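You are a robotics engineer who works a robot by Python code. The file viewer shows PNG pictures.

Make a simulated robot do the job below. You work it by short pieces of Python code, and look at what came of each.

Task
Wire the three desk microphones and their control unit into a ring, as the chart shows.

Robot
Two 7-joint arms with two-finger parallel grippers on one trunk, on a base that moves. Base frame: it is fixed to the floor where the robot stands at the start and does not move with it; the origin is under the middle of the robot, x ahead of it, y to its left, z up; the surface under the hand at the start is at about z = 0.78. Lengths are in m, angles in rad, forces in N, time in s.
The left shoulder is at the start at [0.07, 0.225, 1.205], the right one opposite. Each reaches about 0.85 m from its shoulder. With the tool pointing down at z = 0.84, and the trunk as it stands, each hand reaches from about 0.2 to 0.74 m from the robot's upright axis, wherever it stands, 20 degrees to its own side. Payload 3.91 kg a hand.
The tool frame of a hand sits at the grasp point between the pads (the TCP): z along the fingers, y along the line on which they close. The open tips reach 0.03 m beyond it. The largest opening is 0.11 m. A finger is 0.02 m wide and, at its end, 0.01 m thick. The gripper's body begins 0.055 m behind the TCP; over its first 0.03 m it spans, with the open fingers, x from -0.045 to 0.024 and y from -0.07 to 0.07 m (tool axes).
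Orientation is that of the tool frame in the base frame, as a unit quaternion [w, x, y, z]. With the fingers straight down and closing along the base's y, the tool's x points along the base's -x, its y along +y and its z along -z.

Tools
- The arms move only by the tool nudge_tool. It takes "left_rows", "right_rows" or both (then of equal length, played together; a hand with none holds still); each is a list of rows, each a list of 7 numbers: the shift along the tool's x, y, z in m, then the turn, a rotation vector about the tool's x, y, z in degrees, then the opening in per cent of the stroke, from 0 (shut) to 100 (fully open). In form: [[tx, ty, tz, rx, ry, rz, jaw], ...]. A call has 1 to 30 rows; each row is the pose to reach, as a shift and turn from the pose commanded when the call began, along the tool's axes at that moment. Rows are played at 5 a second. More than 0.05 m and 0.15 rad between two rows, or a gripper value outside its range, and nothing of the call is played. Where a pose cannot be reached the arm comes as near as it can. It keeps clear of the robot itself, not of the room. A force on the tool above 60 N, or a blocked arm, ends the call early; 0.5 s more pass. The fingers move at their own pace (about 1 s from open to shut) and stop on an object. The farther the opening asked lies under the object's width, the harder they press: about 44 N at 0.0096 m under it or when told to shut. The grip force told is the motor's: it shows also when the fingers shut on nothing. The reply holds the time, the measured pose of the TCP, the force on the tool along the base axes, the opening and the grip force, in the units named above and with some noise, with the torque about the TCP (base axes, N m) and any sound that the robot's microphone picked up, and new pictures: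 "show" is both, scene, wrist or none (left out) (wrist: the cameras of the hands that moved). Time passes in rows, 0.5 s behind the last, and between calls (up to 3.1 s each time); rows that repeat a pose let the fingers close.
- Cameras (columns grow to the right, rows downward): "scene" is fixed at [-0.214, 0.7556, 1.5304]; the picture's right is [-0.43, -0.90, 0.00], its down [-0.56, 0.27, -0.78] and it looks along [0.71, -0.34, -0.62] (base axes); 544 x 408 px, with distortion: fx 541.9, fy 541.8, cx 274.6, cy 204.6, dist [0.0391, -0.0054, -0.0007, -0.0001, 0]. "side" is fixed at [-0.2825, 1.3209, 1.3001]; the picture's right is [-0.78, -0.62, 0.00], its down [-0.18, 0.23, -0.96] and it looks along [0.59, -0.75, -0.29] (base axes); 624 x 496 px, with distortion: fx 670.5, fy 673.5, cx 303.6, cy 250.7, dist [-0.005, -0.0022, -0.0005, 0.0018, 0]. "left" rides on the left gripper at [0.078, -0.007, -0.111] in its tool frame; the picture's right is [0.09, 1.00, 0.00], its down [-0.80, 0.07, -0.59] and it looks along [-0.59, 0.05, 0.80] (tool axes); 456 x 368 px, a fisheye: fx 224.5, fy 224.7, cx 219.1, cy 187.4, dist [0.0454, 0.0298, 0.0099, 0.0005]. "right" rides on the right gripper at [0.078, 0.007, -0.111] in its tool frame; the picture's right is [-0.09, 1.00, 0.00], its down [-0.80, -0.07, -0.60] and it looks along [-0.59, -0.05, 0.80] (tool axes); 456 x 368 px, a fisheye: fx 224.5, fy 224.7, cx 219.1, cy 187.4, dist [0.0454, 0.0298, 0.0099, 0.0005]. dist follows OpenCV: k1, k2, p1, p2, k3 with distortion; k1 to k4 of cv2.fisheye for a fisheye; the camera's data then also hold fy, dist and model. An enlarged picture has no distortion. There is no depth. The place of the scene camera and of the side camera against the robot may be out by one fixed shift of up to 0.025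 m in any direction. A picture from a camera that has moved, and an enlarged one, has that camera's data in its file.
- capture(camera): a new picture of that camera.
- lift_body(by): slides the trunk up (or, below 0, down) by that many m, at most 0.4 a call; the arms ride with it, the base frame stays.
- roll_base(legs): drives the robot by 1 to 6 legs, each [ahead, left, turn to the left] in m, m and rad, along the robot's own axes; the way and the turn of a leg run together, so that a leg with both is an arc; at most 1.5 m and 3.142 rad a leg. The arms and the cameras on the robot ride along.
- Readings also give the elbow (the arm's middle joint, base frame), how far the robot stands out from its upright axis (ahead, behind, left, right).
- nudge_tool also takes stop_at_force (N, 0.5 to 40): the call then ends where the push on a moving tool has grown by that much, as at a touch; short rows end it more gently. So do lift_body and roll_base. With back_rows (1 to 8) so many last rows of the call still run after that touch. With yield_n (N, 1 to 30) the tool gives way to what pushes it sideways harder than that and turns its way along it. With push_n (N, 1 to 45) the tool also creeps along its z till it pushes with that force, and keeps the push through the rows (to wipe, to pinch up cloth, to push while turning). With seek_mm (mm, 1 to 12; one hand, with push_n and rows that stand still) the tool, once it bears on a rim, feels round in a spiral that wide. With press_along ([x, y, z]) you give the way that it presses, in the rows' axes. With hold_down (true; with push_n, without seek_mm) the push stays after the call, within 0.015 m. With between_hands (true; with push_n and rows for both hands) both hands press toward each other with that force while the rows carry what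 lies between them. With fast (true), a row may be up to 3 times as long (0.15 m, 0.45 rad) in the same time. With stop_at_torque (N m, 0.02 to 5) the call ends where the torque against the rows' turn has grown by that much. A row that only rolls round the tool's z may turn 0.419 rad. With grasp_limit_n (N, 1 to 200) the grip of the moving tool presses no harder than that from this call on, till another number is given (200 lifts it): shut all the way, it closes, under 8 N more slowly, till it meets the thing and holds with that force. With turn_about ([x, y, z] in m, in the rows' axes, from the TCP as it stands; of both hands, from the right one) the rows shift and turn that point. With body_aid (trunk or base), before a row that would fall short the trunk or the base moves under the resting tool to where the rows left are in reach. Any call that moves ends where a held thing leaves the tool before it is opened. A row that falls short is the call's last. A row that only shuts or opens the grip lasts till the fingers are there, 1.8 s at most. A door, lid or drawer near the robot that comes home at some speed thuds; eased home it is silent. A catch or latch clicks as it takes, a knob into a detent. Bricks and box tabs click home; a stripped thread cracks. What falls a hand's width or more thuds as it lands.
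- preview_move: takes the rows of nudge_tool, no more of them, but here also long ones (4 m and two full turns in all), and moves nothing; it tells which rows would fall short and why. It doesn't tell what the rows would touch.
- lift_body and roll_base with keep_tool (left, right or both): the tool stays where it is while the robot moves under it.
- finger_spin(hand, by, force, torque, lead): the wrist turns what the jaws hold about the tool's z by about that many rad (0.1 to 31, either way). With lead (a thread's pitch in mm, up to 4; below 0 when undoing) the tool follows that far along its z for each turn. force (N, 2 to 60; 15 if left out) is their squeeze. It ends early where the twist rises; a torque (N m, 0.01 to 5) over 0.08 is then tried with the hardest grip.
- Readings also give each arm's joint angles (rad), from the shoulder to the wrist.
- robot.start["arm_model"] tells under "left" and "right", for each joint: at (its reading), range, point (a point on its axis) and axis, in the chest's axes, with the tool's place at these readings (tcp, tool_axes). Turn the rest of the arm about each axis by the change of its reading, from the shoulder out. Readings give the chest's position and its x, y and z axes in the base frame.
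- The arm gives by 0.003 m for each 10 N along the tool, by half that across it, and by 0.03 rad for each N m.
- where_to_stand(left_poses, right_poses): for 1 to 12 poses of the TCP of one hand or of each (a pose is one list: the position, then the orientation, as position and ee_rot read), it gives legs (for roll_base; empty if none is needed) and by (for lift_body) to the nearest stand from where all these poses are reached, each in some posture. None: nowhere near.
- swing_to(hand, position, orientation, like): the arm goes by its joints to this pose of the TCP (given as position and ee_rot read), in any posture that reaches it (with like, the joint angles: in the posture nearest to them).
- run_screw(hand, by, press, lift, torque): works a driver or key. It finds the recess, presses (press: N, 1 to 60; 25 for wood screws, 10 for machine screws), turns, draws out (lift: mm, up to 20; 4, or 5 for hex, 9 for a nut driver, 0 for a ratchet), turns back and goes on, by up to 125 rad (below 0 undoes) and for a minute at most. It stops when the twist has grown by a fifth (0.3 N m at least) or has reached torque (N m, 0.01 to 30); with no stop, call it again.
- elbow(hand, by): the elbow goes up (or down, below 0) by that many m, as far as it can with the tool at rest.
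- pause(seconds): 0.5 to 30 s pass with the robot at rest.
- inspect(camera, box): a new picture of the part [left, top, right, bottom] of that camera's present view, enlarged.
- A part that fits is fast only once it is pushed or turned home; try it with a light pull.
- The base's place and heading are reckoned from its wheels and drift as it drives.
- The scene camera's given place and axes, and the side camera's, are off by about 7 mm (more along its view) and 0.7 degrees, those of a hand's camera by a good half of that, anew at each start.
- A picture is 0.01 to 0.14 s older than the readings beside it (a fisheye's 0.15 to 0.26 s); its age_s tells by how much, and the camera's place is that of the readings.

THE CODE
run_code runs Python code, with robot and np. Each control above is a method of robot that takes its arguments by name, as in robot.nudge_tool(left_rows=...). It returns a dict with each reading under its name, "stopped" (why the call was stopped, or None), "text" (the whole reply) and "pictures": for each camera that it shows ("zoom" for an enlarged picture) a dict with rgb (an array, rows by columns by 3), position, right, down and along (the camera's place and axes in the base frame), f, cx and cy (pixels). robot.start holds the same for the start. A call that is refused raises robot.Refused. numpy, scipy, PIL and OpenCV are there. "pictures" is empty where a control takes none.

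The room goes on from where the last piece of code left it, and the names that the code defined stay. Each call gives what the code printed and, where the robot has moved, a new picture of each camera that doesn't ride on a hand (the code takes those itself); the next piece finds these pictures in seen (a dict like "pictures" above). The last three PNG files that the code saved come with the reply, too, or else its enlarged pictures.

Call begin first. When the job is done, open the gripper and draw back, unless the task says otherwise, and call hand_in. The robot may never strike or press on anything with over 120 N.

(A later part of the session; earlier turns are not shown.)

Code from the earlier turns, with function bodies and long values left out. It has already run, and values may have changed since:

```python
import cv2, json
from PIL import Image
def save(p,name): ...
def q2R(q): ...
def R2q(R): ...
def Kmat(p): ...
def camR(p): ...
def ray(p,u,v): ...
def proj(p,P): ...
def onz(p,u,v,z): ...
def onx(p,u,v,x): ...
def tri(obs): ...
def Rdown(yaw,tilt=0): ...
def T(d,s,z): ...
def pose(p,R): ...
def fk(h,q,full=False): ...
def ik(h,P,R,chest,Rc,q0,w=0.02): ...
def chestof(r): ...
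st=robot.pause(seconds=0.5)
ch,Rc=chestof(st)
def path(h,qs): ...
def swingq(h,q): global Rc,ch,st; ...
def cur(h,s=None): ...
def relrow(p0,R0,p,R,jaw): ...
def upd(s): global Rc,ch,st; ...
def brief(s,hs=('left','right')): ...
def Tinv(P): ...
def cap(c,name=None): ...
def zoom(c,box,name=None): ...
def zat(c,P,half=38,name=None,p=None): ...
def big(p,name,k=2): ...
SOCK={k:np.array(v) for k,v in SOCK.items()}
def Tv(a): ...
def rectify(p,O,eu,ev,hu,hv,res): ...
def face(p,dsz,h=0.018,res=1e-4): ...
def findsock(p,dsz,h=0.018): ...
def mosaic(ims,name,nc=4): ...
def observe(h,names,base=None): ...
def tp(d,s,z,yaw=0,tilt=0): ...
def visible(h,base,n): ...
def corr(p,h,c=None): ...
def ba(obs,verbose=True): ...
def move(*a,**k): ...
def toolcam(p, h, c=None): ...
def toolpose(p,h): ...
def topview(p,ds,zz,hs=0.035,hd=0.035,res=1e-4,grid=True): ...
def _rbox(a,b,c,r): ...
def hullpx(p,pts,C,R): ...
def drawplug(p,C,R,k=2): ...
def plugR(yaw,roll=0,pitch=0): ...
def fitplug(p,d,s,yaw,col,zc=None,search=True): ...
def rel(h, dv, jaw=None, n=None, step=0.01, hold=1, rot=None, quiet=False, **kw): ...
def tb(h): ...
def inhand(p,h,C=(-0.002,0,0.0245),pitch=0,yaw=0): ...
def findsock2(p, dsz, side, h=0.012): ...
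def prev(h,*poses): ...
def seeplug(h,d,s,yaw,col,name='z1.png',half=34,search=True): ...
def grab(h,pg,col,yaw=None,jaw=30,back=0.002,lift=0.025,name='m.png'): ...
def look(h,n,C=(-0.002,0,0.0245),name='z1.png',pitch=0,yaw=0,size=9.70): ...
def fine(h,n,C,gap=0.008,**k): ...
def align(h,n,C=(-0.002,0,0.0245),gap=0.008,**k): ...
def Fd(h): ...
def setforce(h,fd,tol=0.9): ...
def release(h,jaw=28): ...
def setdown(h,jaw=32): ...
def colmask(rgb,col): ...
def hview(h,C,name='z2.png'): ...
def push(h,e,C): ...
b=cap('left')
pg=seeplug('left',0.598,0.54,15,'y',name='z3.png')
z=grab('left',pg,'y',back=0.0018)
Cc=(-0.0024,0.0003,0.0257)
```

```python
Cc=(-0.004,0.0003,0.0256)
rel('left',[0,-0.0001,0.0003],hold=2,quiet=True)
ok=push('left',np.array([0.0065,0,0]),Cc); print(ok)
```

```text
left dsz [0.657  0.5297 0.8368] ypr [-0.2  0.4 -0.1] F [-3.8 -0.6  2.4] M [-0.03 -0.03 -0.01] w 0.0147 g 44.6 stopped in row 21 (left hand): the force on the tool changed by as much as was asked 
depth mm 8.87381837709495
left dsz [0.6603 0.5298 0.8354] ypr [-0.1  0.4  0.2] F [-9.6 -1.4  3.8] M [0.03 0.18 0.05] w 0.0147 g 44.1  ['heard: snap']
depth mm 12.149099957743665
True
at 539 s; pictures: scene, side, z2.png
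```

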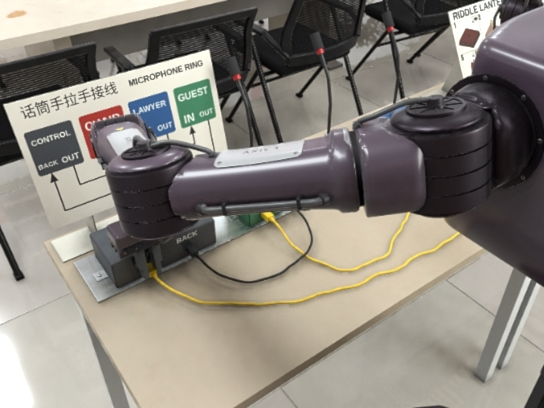

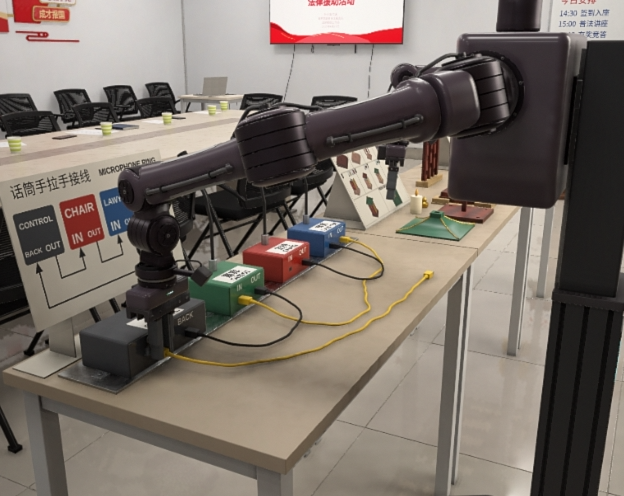

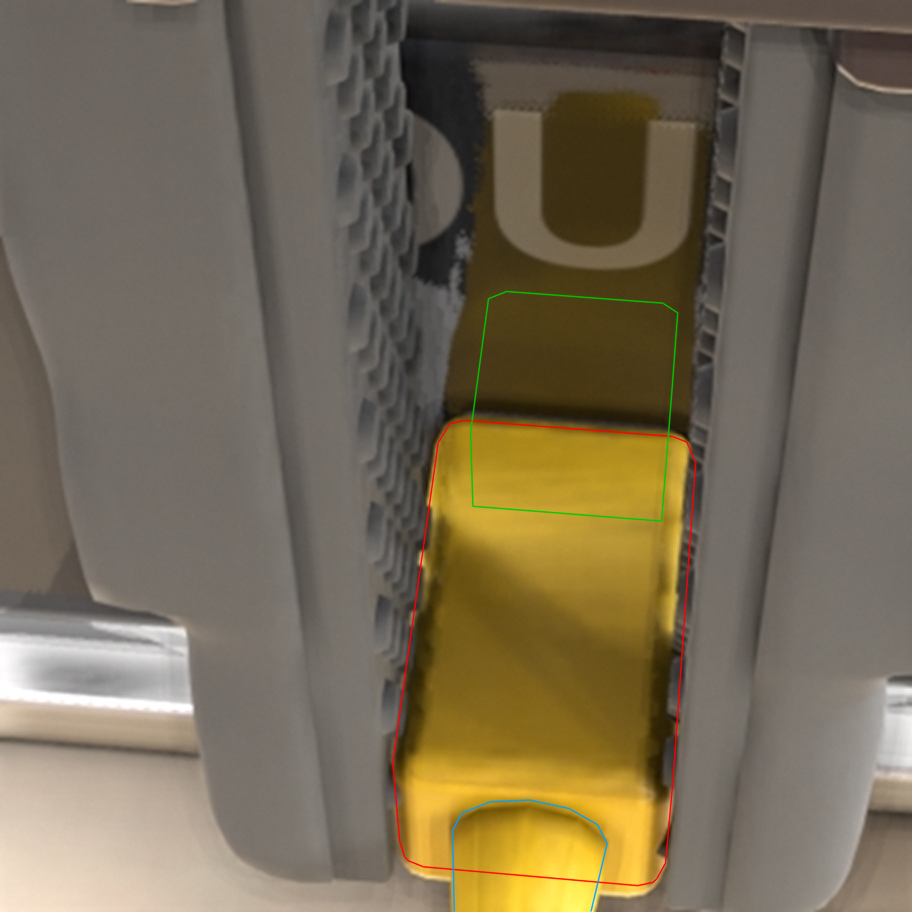

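```python
release('left')
z=zat('left',Tv([0.66,0.485,0.81]),half=70); big(z['rgb'][::-1,::-1],'z2.png')
move(left=tp(0.57,0.42,0.96,-40,0),jaw=32)
move(right=tp(0.48,-0.13,0.93,20,0),jaw=100)
b=cap('right'); Image.fromarray(topview(corr(b,'right'),(0.5,-0.08),0.787,hs=0.3,hd=0.2,res=6e-4)).save('t.png')
print(st['robot x, y, heading'],ch)
```

```text
left dsz [0.6601 0.5297 0.8352] ypr [-0.2 -0.   0.1] F [ 0.4  0.6 -0.6] M [0.09 0.04 0.03] w 0.0147 g 44.3  
left dsz [0.66   0.5297 0.8352] ypr [-0.2 -0.2 -0. ] F [ 2.9  0.1 -1. ] M [-0.   -0.02  0.04] w 0.0147 g 43.7  
moved under pull mm -0.0980066577841443
left dsz [0.66   0.5296 0.8351] ypr [ 0.  -0.3  0.2] F [0.7 0.6 2.2] M [ 0.02 -0.06  0.03] w 0.0147 g 44.3  
left dsz [0.6586 0.5291 0.8857] ypr [ 0.  -0.3  0.2] F [ 0.5 -0.   0.1] M [ 0.04 -0.01 -0.01] w 0.0306 g 0.1  
left: p=[0.4736 0.528  0.9619] z=[-0.003 -0.005 -1.   ] yaw=-28.6 F=[0.7, 0.1, -0.2] w=0.0346 g=0.0 q=[ 1.93  1.04 -2.07  1.96 -1.32  0.1   1.75]
right: p=[ 0.4943 -0.0322  0.9308] z=[ 0.004  0.001 -1.   ] yaw=31.7 F=[-0.3, 0.2, -0.3] w=0.1098 g=0.0 q=[ 1.58  1.25 -1.8   2.25 -1.4  -0.13  2.2 ]
[0.0984, 0.1666, 0.2] [0.1071 0.1667 1.25  ]
at 557 s; pictures: scene, side, z2.png, t.png
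```

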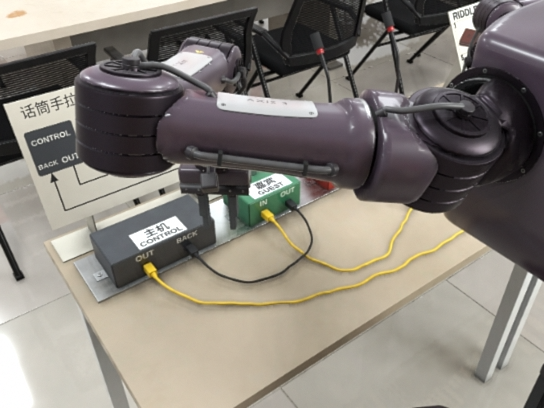

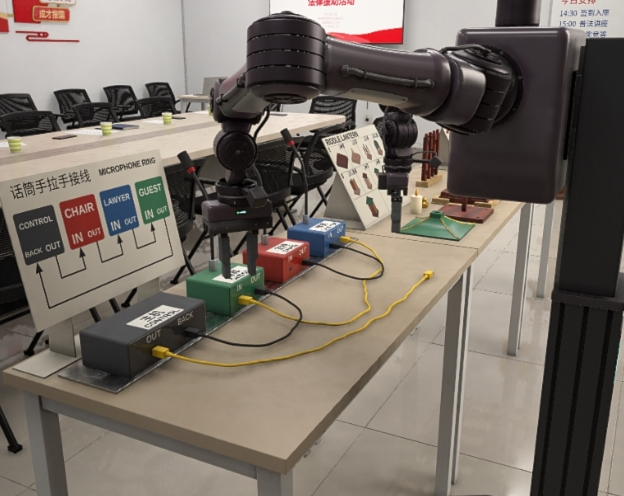

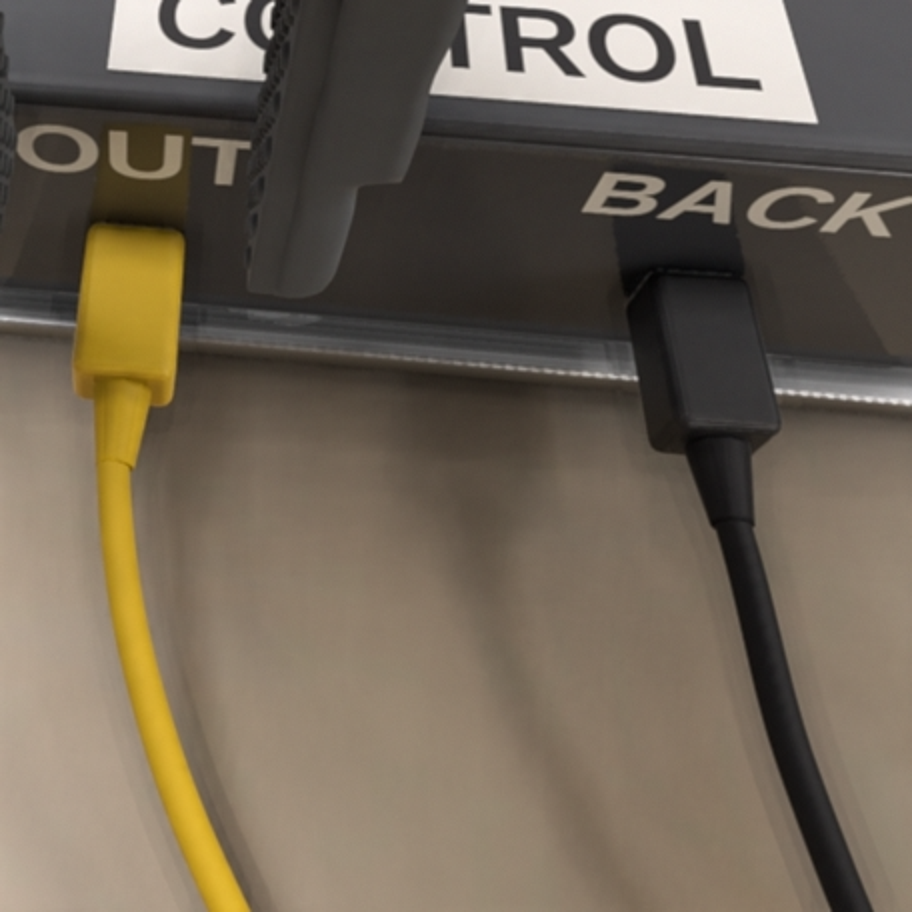

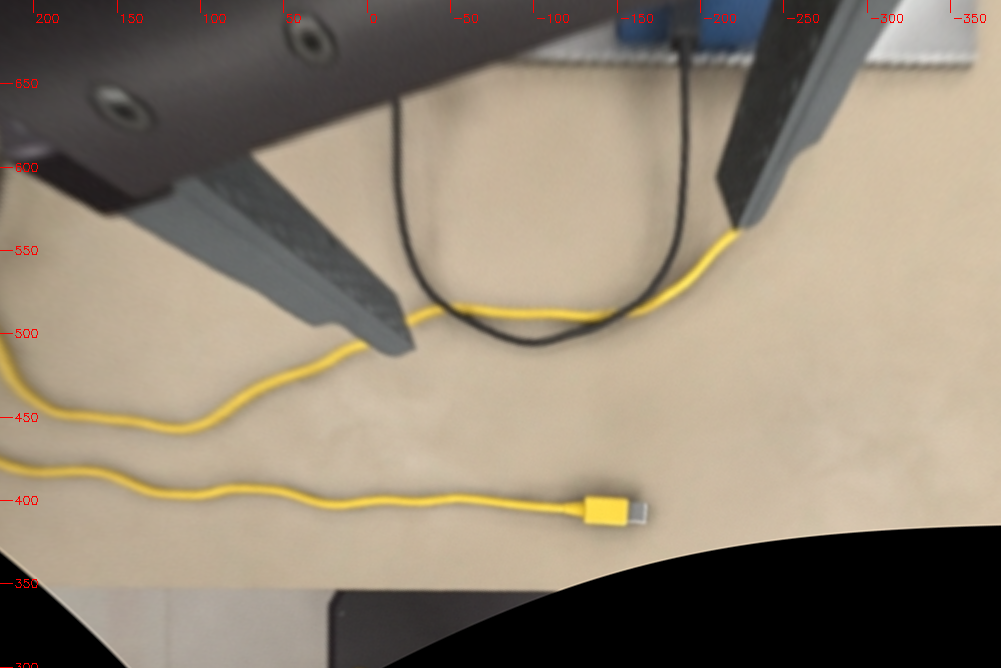

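```python
print('right reversed'); prev('right',tp(0.393,-0.143,0.855,88,0),tp(0.393,-0.143,0.811,88,0),tp(0.47,-0.05,0.85,130,0),tp(0.60,0.06,0.825,190,0))
for P_ in [tp(0.393,-0.143,0.811,-92,0),tp(0.59,0.03,0.811,-30,0),tp(0.665,0.034,0.835,0,0)]:
    print('left',ik('left',*P_,ch,Rc,np.array([1.5,0.0,-1.9,1.3,-1.2,0,2.2])))
for yw in(-20,-25,-30): print('right',yw,ik('right',*tp(0.59,0.03,0.811,yw,0),ch,Rc,np.array([1.4,0.5,-1.8,1.5,-1.2,0,2.9])))
```

```text
right reversed
every row is in reach
left (array([ 0.1842, -0.4014, -1.1885,  1.2229, -0.0951, -1.5672, -0.2885]), np.float64(0.01877467947510949), np.float64(0.09605706425334772), np.float64(3.9968028886505635e-15))
left (array([ 1.284 , -0.2273, -1.8139,  0.9117, -1.2588, -0.1136,  2.203 ]), np.float64(1.8055046915373397e-05), np.float64(0.00021674595116747105), np.float64(0.1740923028960974))
left (array([ 0.8023, -0.3521, -0.4347,  0.6552, -0.973 , -1.4646,  1.5176]), np.float64(0.00010341271780187392), np.float64(0.00025943922146542557), np.float64(0.04928408173038329))
right -20 (array([ 1.2828,  0.4922, -1.7519,  1.5261, -1.2421, -0.2403,  2.9368]), np.float64(1.6905302544129406e-05), np.float64(0.0001623458810460799), np.float64(0.06514207844306696))
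right -25 (array([ 1.2395,  0.4987, -1.6892,  1.5175, -1.2766, -0.2761,  3.002 ]), np.float64(2.228676198967052e-05), np.float64(0.0002030647334457479), np.float64(4.440892098500626e-16))
right -30 (array([ 1.0496,  0.5001, -1.4118,  1.479 , -1.4195, -0.4418,  3.002 ]), np.float64(5.7262220308495156e-05), np.float64(0.0004479861333426296), np.float64(4.440892098500626e-16))
at 557 s; pictures: scene, side
```

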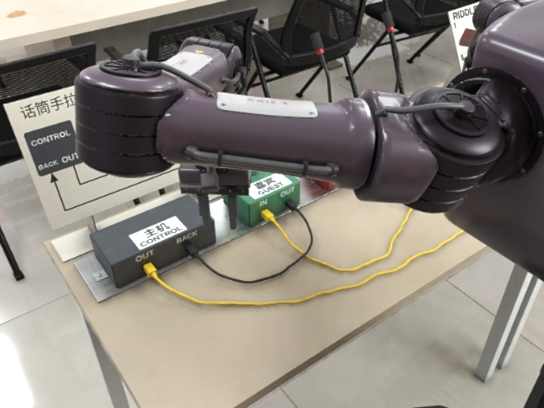

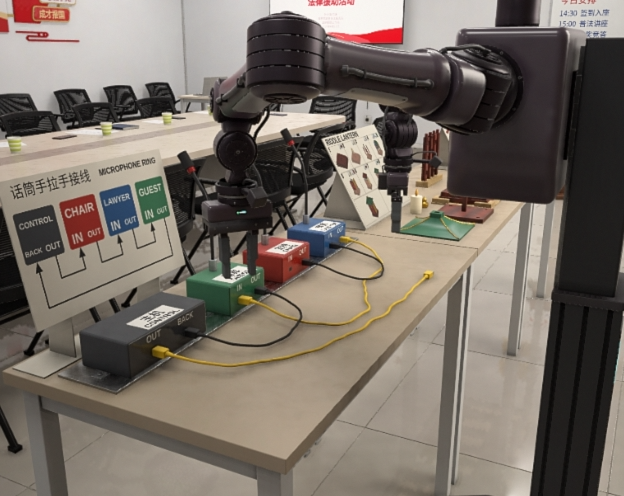

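```python
move(right=tp(0.393,-0.143,0.855,88,0),jaw=32,hold=2)
pg=seeplug('right',0.393,-0.143,-92,'y')
assert np.hypot(pg[0]-0.393,pg[1]+0.143)<0.008 and abs(pg[2]+92)<7
z=grab('right',pg,'y',yaw=pg[2]+180,back=-0.002,lift=0.03)
move(right=tp(0.47,-0.07,0.845,120,0),step=0.012,astep=0.07)
move(right=tp(0.56,0.03,0.84,165,0),step=0.012,astep=0.07)
move(right=tp(0.60,0.09,0.826,200,0),step=0.012,astep=0.07)
setdown('right',jaw=45)
move(right=tp(0.59,0.06,0.88,90,0),astep=0.14,jaw=70)
b=cap('right'); Image.fromarray(topview(corr(b,'right'),(0.54,0.08),0.787,hs=0.2,hd=0.15,res=4e-4)).save('t.png')
```

```text
right: p=[ 0.4134 -0.0618  0.8542] z=[-0.004 -0.002 -1.   ] yaw=99.0 F=[0.0, 0.1, 0.8] w=0.0353 g=0.1 q=[ 1.35  1.42 -1.94  2.35 -1.15 -0.43  0.88]
plug [  0.3946  -0.1388 -93.2969]
right dsz [ 0.3943 -0.1409  0.8105] ypr [86.6  0.   0. ] F [-0.5  0.1  1.2] M [-0.05  0.02  0.  ] w 0.0332 g 0.2 stopped in row 13 (right hand): the force on the tool changed by as much as was asked 
plug [  0.3952  -0.1383 -93.2347] corr [-0.0005 -0.0009]
right dsz [ 0.3941 -0.1424  0.8421] ypr [86.6  0.1 -0.1] F [-0.2  0.4 -0.8] M [0.01 0.04 0.01] w 0.0145 g 43.9  
right: p=[0.4748 0.0263 0.8432] z=[ 0. -0. -1.] yaw=131.2 F=[0.8, -0.7, 0.3] w=0.0145 g=44.0 q=[ 1.46  0.98 -1.98  2.14 -1.17 -0.31  0.59]
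right: p=[0.5418 0.1402 0.8412] z=[-0.002  0.006 -1.   ] yaw=176.4 F=[-0.3, 0.3, -0.4] w=0.0145 g=44.2 q=[ 1.5   0.54 -1.95  1.77 -1.16 -0.14 -0.1 ]
right: p=[0.571  0.2079 0.8246] z=[-0.001 -0.011 -1.   ] yaw=-148.4 F=[-0.9, 0.6, -0.4] w=0.0145 g=44.1 q=[ 1.51  0.26 -2.02  1.48 -1.11 -0.02 -0.7 ]
right dsz [0.6016 0.09   0.8109] ypr [-160.    -0.4    0.5] F [-0.  -0.2  0.9] M [ 0.02 -0.02 -0.02] w 0.0145 g 44.3 stopped in row 7 (right hand): the force on the tool changed by as much as was asked 
right dsz [0.6008 0.0908 0.8715] ypr [-160.    -0.2    0.3] F [-0.6  0.1  0.2] M [0.   0.02 0.  ] w 0.0499 g 0.1  
right: p=[0.5649 0.1745 0.8813] z=[ 0.004  0.002 -1.   ] yaw=101.6 F=[1.1, 0.6, 0.4] w=0.0767 g=0.2 q=[ 1.53  0.45 -1.83  1.68 -1.29 -0.08  1.22]
at 587 s; pictures: scene, side, z1.png, m.png, t.png
```

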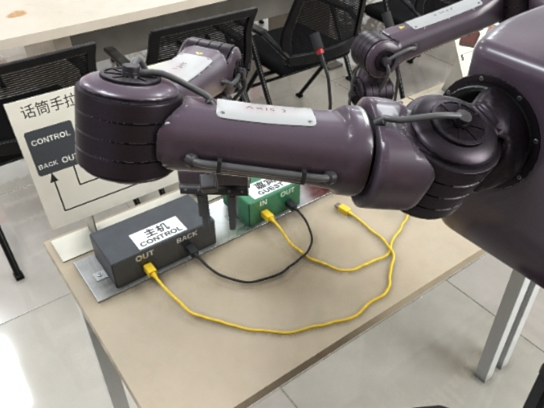

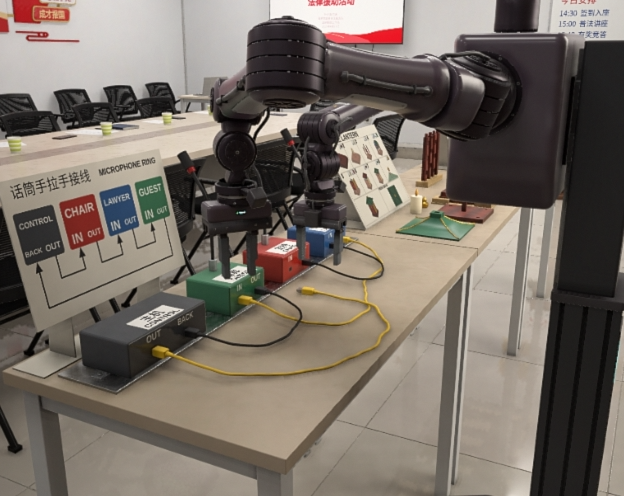

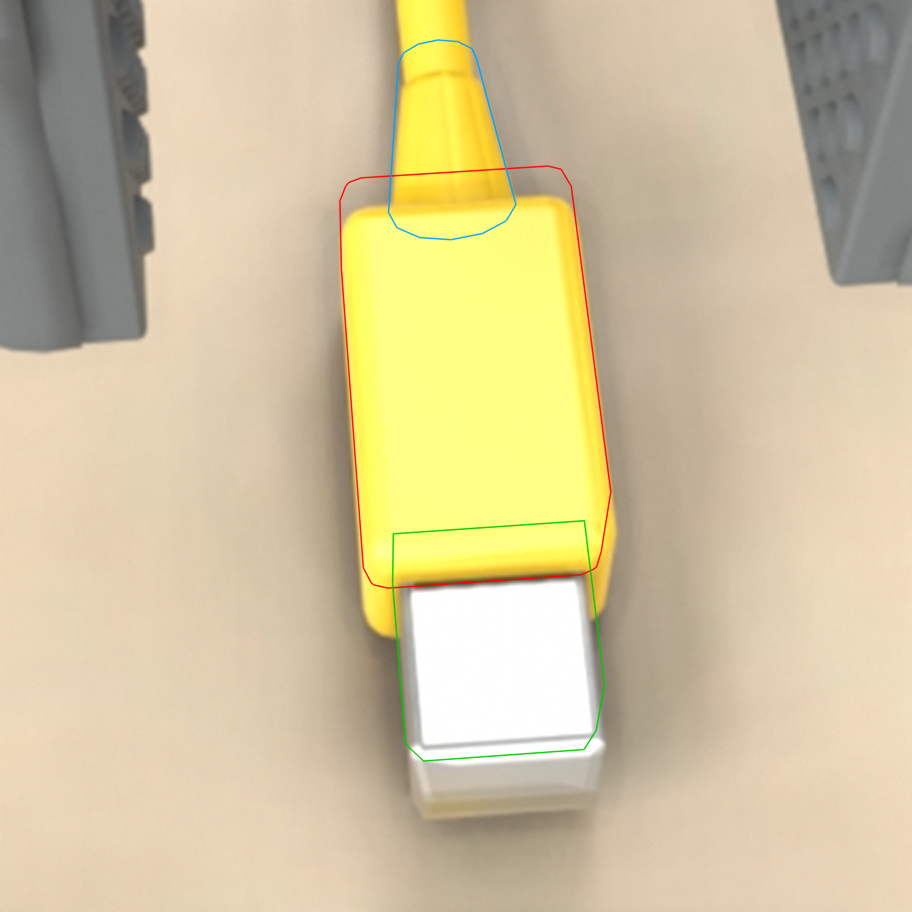

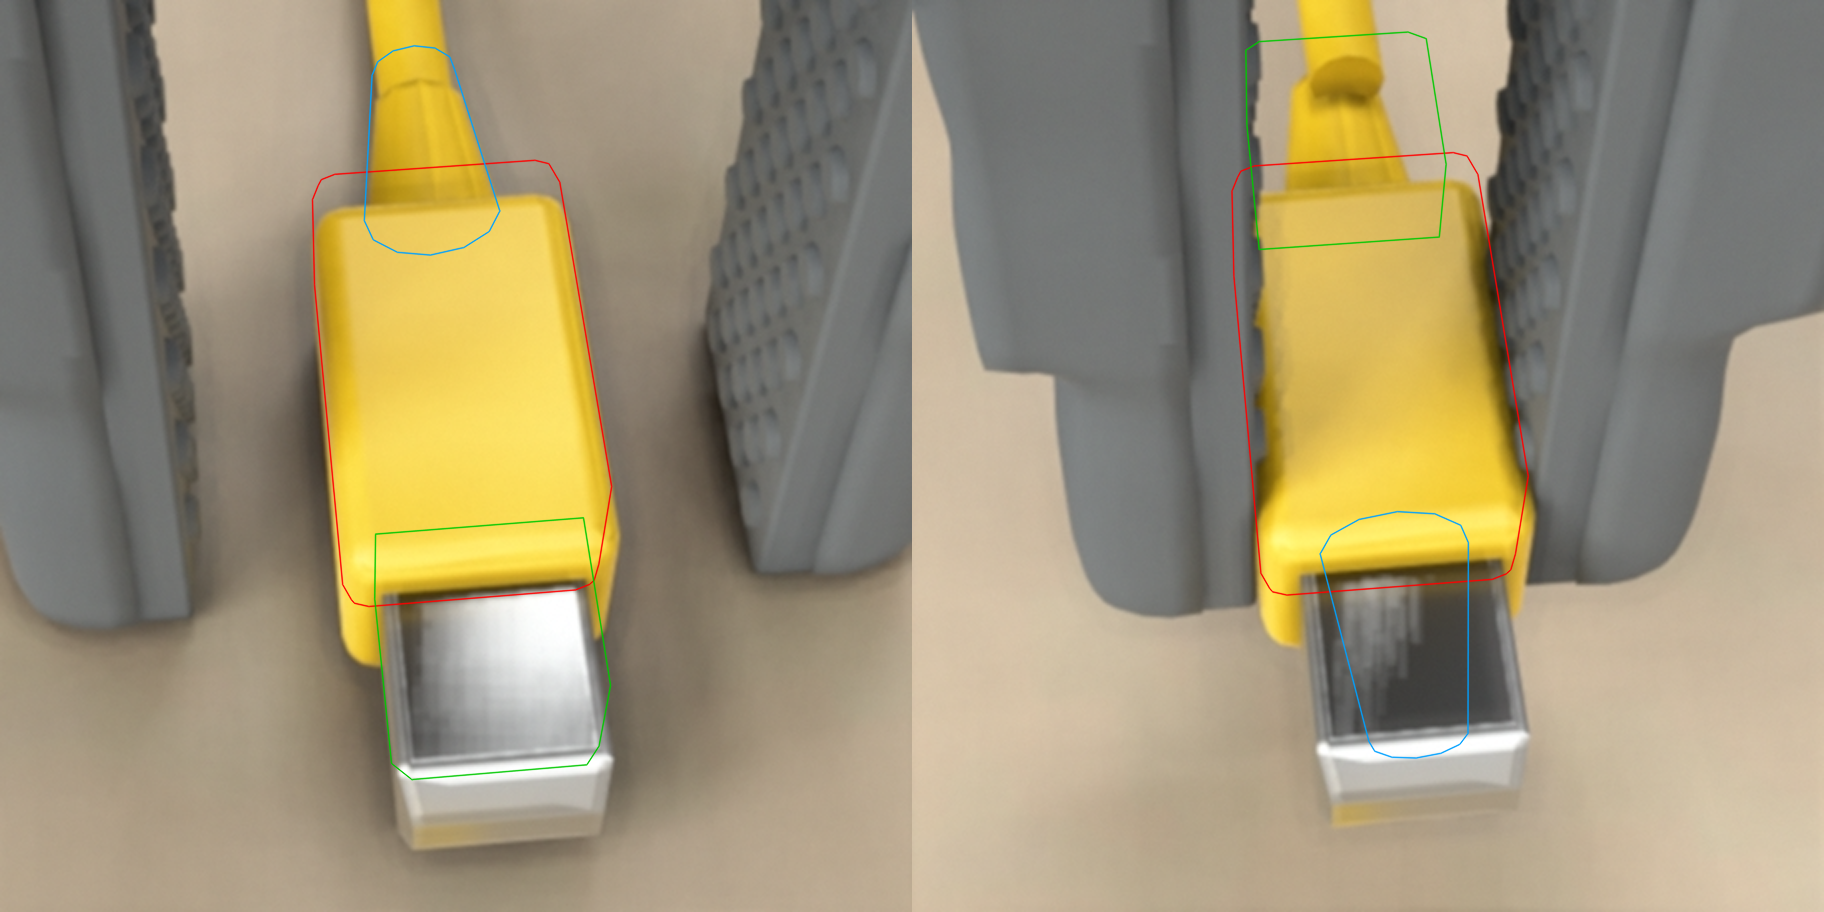

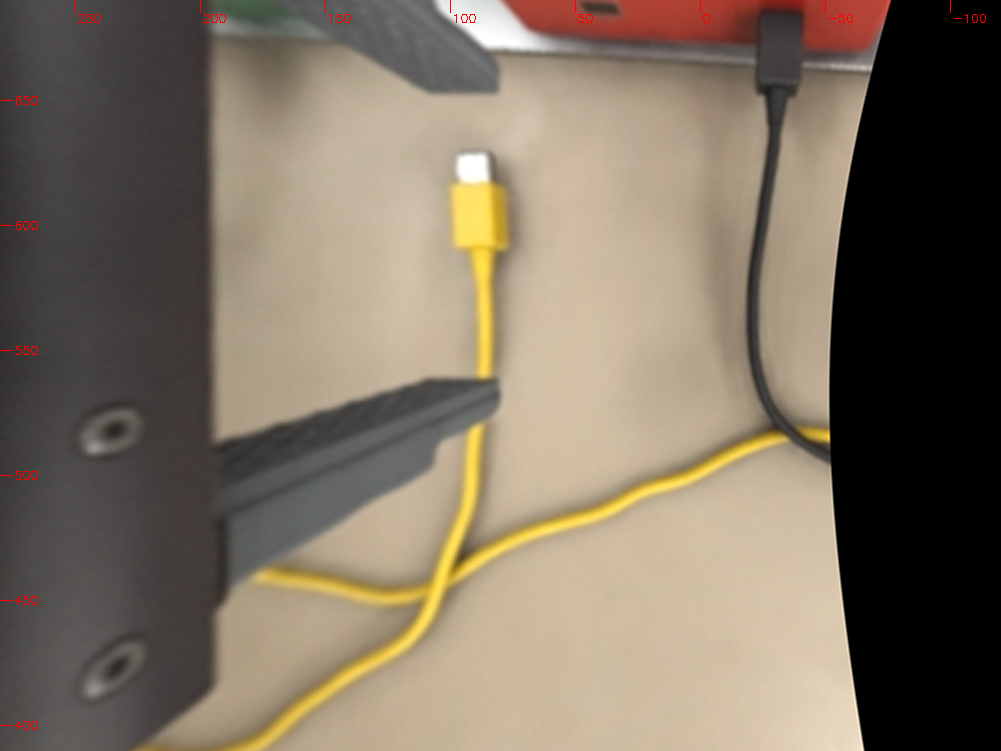

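```python
move(right=tp(0.603,0.088,0.86,4,0),astep=0.14,hold=2,jaw=32)
pg=seeplug('right',0.603,0.088,4,'y',name='z3.png')
assert np.hypot(pg[0]-0.603,pg[1]-0.088)<0.008 and abs(pg[2]-4)<7
z=grab('right',pg,'y',back=0.0015)
move(right=tp(0.625,0.0343,0.836,0,0),step=0.01,astep=0.08)
Cc=(-0.002,0,0.0245)
e=align('right','CH IN',C=Cc)
```

```text
right: p=[0.5745 0.2066 0.8581] z=[-0.003 -0.005 -1.   ] yaw=15.6 F=[0.2, 0.4, -0.3] w=0.0354 g=0.1 q=[ 1.42  0.34 -1.76  1.51 -1.32 -0.13  2.66]
plug [0.6004 0.0882 4.7617]
right dsz [0.5998 0.0872 0.8099] ypr [ 4.6 -0.3  0.3] F [ 0.5 -0.3  0. ] M [0.03 0.01 0.03] w 0.0336 g 0.0 stopped in row 11 (right hand): the force on the tool changed by as much as was asked 
plug [0.5992 0.0888 5.1296] corr [-0.0023  0.001 ]
right dsz [0.5974 0.0898 0.8363] ypr [ 4.5 -0.2  0.3] F [ 0.3  0.5 -1.1] M [0.01 0.01 0.  ] w 0.0147 g 44.1  
right: p=[0.6041 0.1566 0.8359] z=[ 0.004 -0.002 -1.   ] yaw=12.0 F=[0.2, 0.2, -0.6] w=0.0147 g=44.4 q=[ 1.39  0.46 -1.78  1.47 -1.26 -0.14  2.57]
right dsz [0.6382 0.0336 0.8361] ypr [ 0.1 -0.1 -0.4] F [ 0.3  0.3 -1. ] M [-0.01  0.02 -0.03] w 0.0147 g 44.6  
tip [0.666  0.0336 0.8103] | sock [0.6754 0.0353 0.8078] [17.91  9.54] diff mm [ 9.4  1.7 -2.5] (plane only [ 7.5  1.9 -0.4] )
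tip [0.6662 0.0362 0.8086] | sock [0.6712 0.0374 0.8113] [28.99  9.9 ] diff mm [5.  1.2 2.7] (plane only [7.3 0.9 0. ] )
tip [0.6658 0.0366 0.81  ] | sock [0.6741 0.0363 0.8108] [73.55  9.65] diff mm [ 8.3 -0.3  0.8] (plane only [ 7.7 -0.2  1.5] )
tip [0.6655 0.0368 0.8099] | sock [0.6741 0.0366 0.8099] [72.61  9.65] diff mm [ 8.6 -0.2  0. ] (plane only [ 8.  -0.1  0.6] )
at 604 s; pictures: scene, side, z3.png, m.png, z1.png
```

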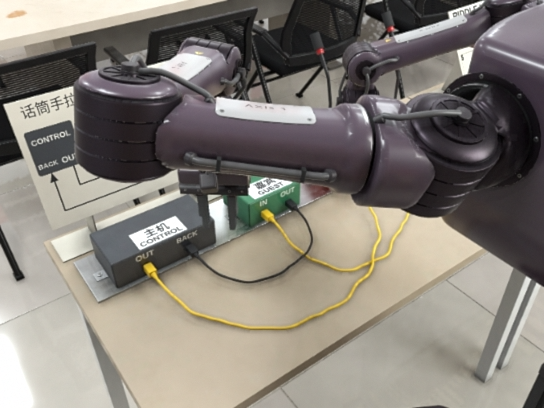

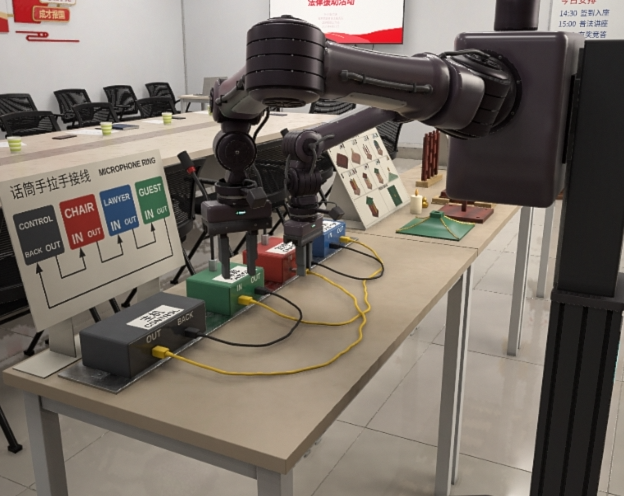

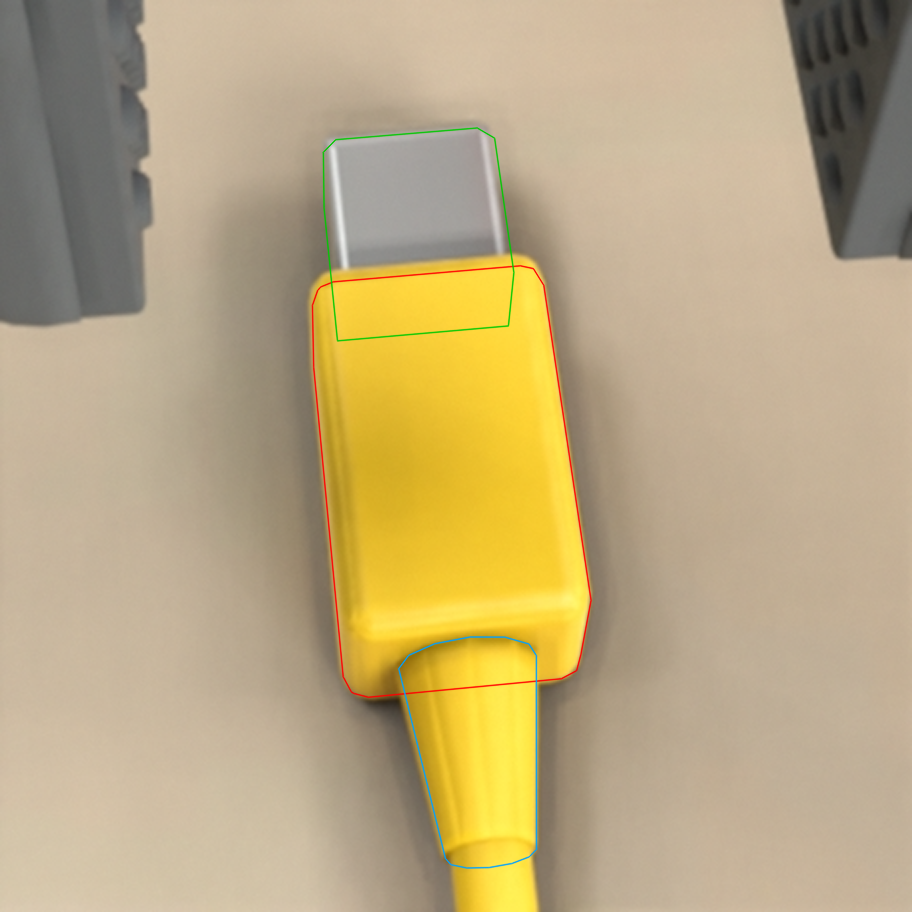

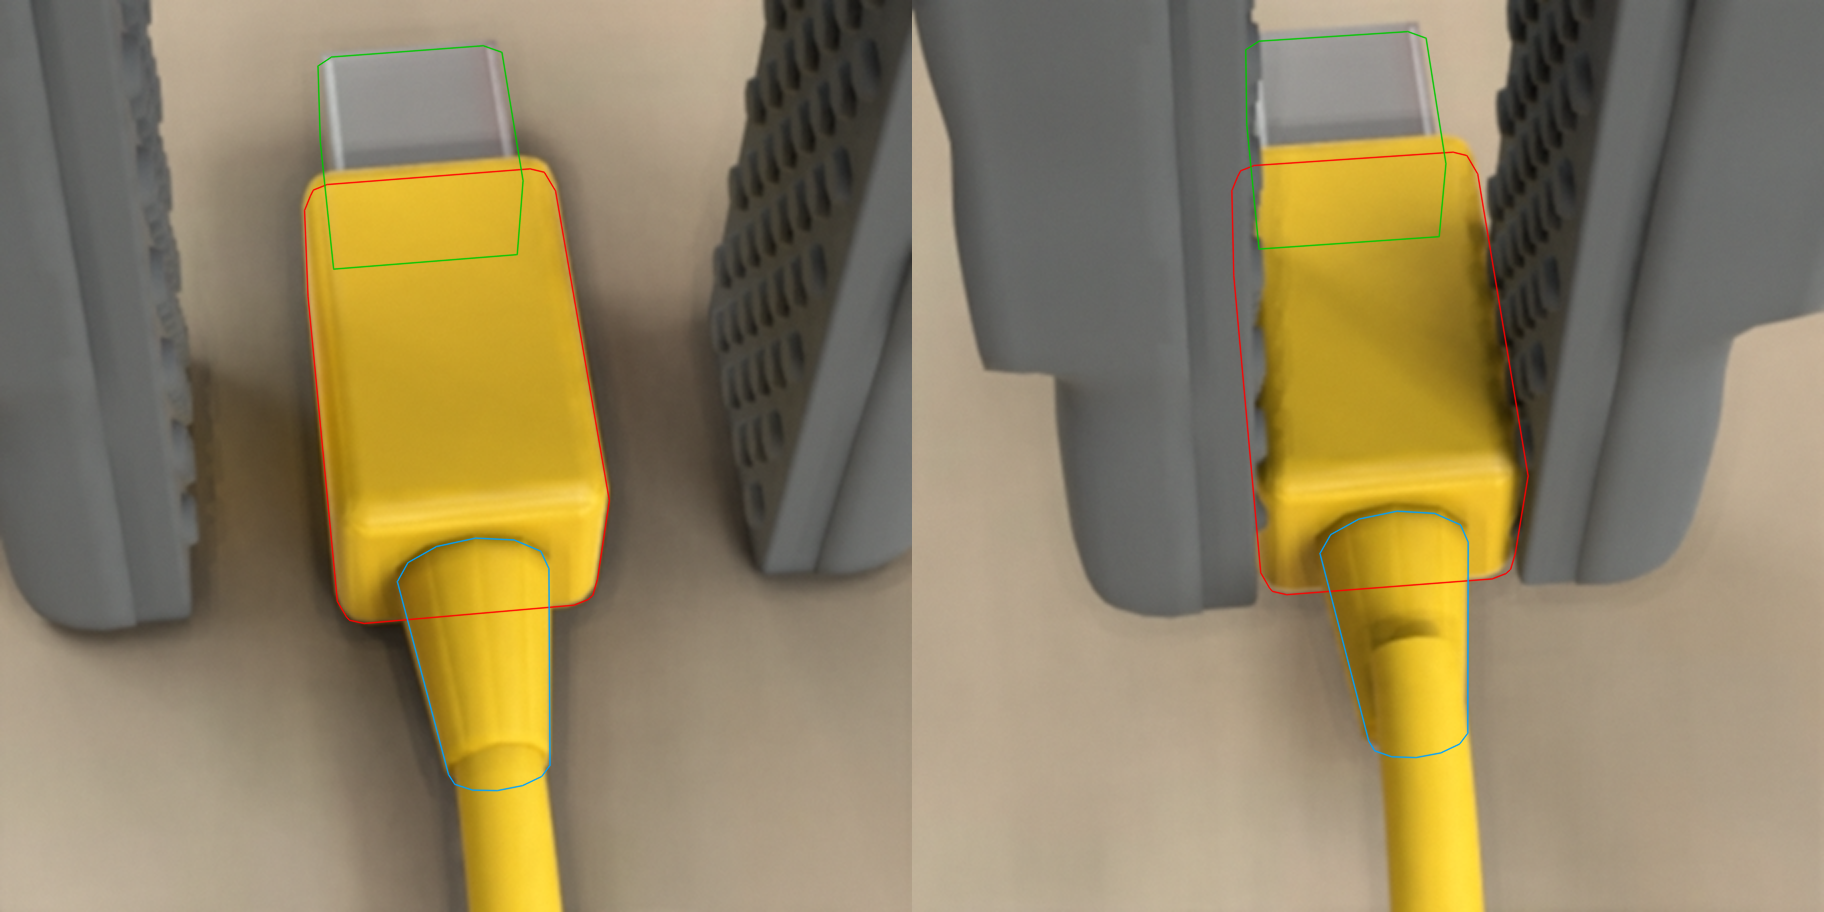

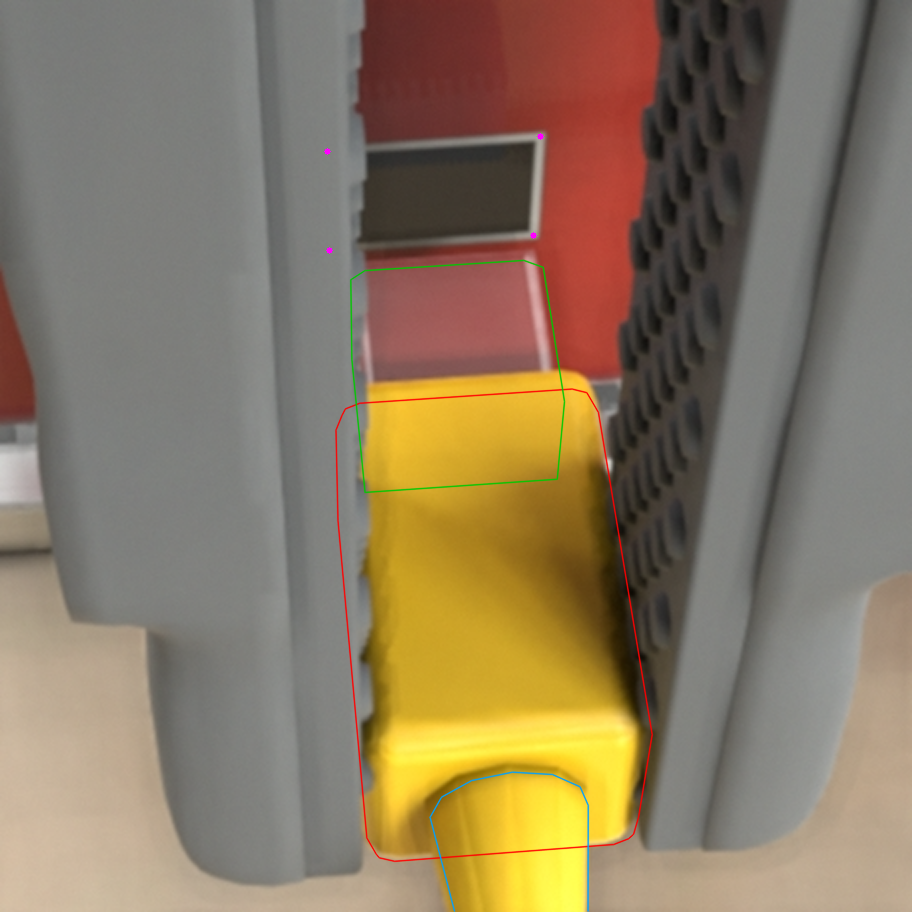

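```python
Cc=(-0.003,0,0.0245)
rel('right',[0,-0.0002,0.0003],hold=2,quiet=True)
ok=push('right',np.array([0.0076,0,0]),Cc); print(ok)
```

```text
right dsz [0.6533 0.0376 0.8364] ypr [-0.4  0.3  0. ] F [-0.5 -0.1  1.8] M [-0.02  0.04 -0.05] w 0.0147 g 44.0 stopped in row 21 (right hand): the force on the tool changed by as much as was asked 
depth mm 6.248101733934915
right dsz [0.6565 0.0375 0.8364] ypr [-0.1  0.6  0.1] F [-14.1   0.6   4. ] M [0.   0.21 0.02] w 0.0147 g 44.7  ['heard: snap']
depth mm 9.50351638150387
True
at 613 s; pictures: scene, side, z2.png
```

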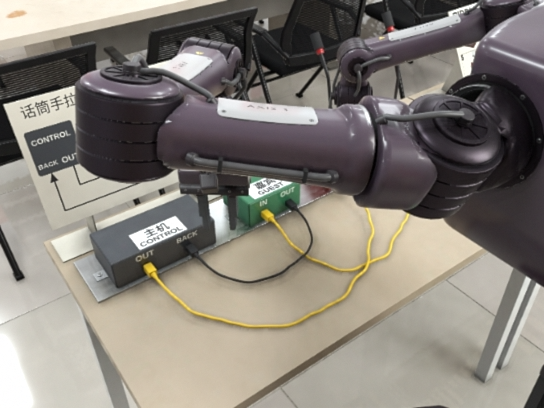

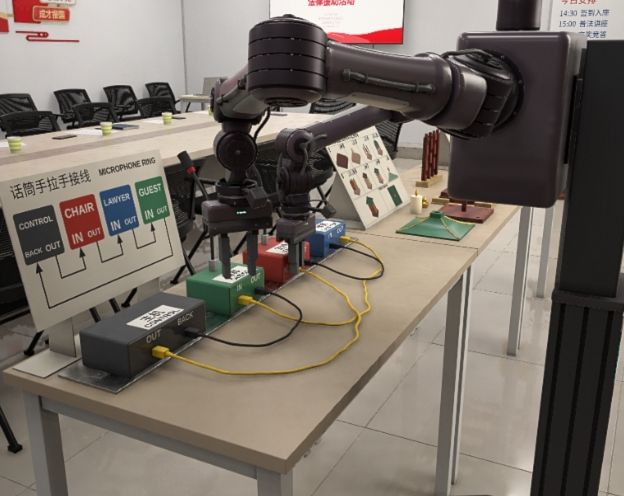

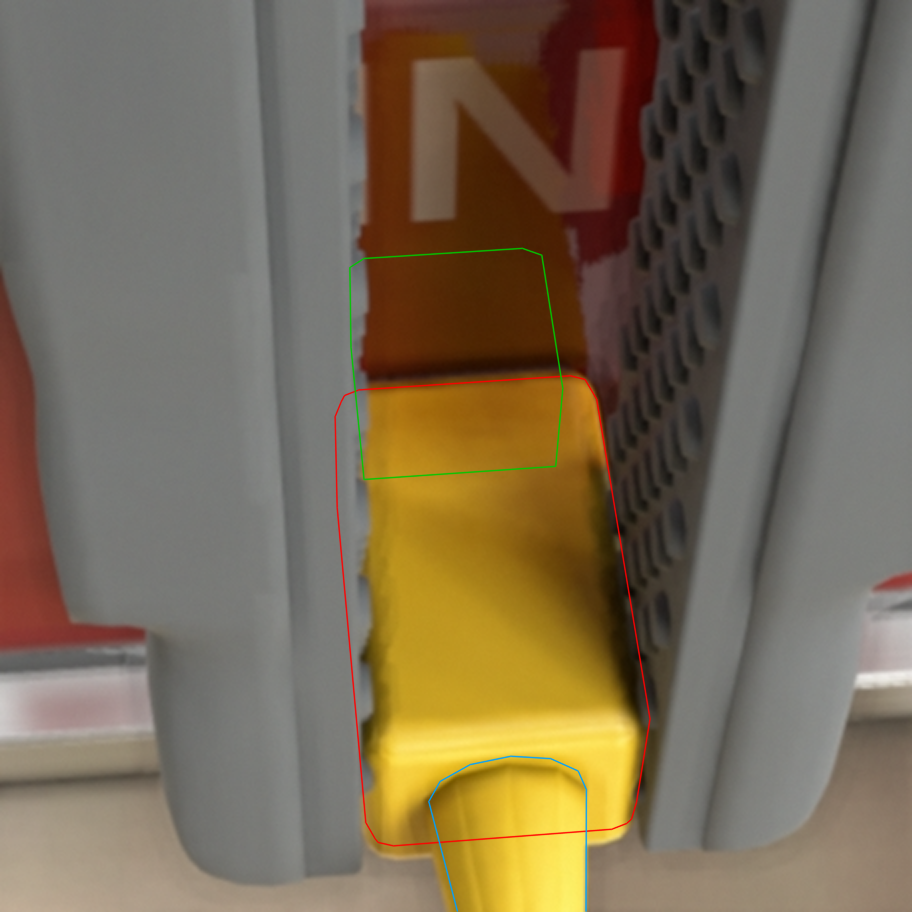

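```python
release('right')
ims={}
def chk(h,ns,s):
    move(**{h:tp(0.685,s,0.92,0,-0)},jaw=100,hold=2,quiet=True)
    b=corr(cap(h),h)
    for n in ns:
        z=zat(h,Tv(SOCK[n]+[-0.008,0,0.005]),half=32,p=b); im=np.ascontiguousarray(z['rgb'][::-1,::-1]); cv2.putText(im,n,(8,445),0,0.8,(255,255,255),2); ims[n]=im
move(right=tp(0.65,0.003,0.92,0,0),jaw=100,quiet=True)
chk('right',['CH IN','CH OUT'],0.003)
move(right=tp(0.62,-0.1,0.92,0,0),quiet=True)
chk('right',['L IN','L OUT'],-0.215)
move(right=tp(0.55,-0.2,0.96,0,5),quiet=True)
move(left=tp(0.62,0.225,0.92,0,0),jaw=100,quiet=True)
chk('left',['G IN','G OUT'],0.225)
move(left=tp(0.62,0.36,0.92,0,0),quiet=True)
chk('left',['C OUT','C BACK'],0.485)
move(left=tp(0.57,0.45,0.96,0,5))
mosaic([ims[n] for n in ['C OUT','C BACK','G IN','G OUT','CH IN','CH OUT','L IN','L OUT']],'m.png',4)
```

```text
right dsz [0.6563 0.0377 0.8361] ypr [-0.4 -0.1  0.1] F [ 1.1 -1.8 -1.2] M [-0.06 -0.02 -0.05] w 0.0147 g 43.7  
right dsz [0.6562 0.0376 0.8361] ypr [-0.3 -0.2  0.1] F [ 2.6 -0.4 -1.7] M [ 0.   -0.04  0.02] w 0.0147 g 43.8  
moved under pull mm -0.019866933079537574
right dsz [0.6562 0.0376 0.8361] ypr [-0.3 -0.1  0.1] F [-1.4 -0.3 -0.4] M [-0.02 -0.02 -0.04] w 0.0147 g 43.4  
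right dsz [0.6569 0.0377 0.886 ] ypr [-0.3 -0.   0.1] F [0.8 1.1 0.5] M [0.   0.   0.01] w 0.0305 g 0.1  
left: p=[0.4725 0.5531 0.959 ] z=[ 0.09   0.007 -0.996] yaw=11.6 F=[0.0, -0.7, 0.4] w=0.1099 g=0.1 q=[ 1.91  1.16 -2.05  1.99 -1.3  -0.01  2.38]
at 645 s; pictures: scene, side, m.png
```

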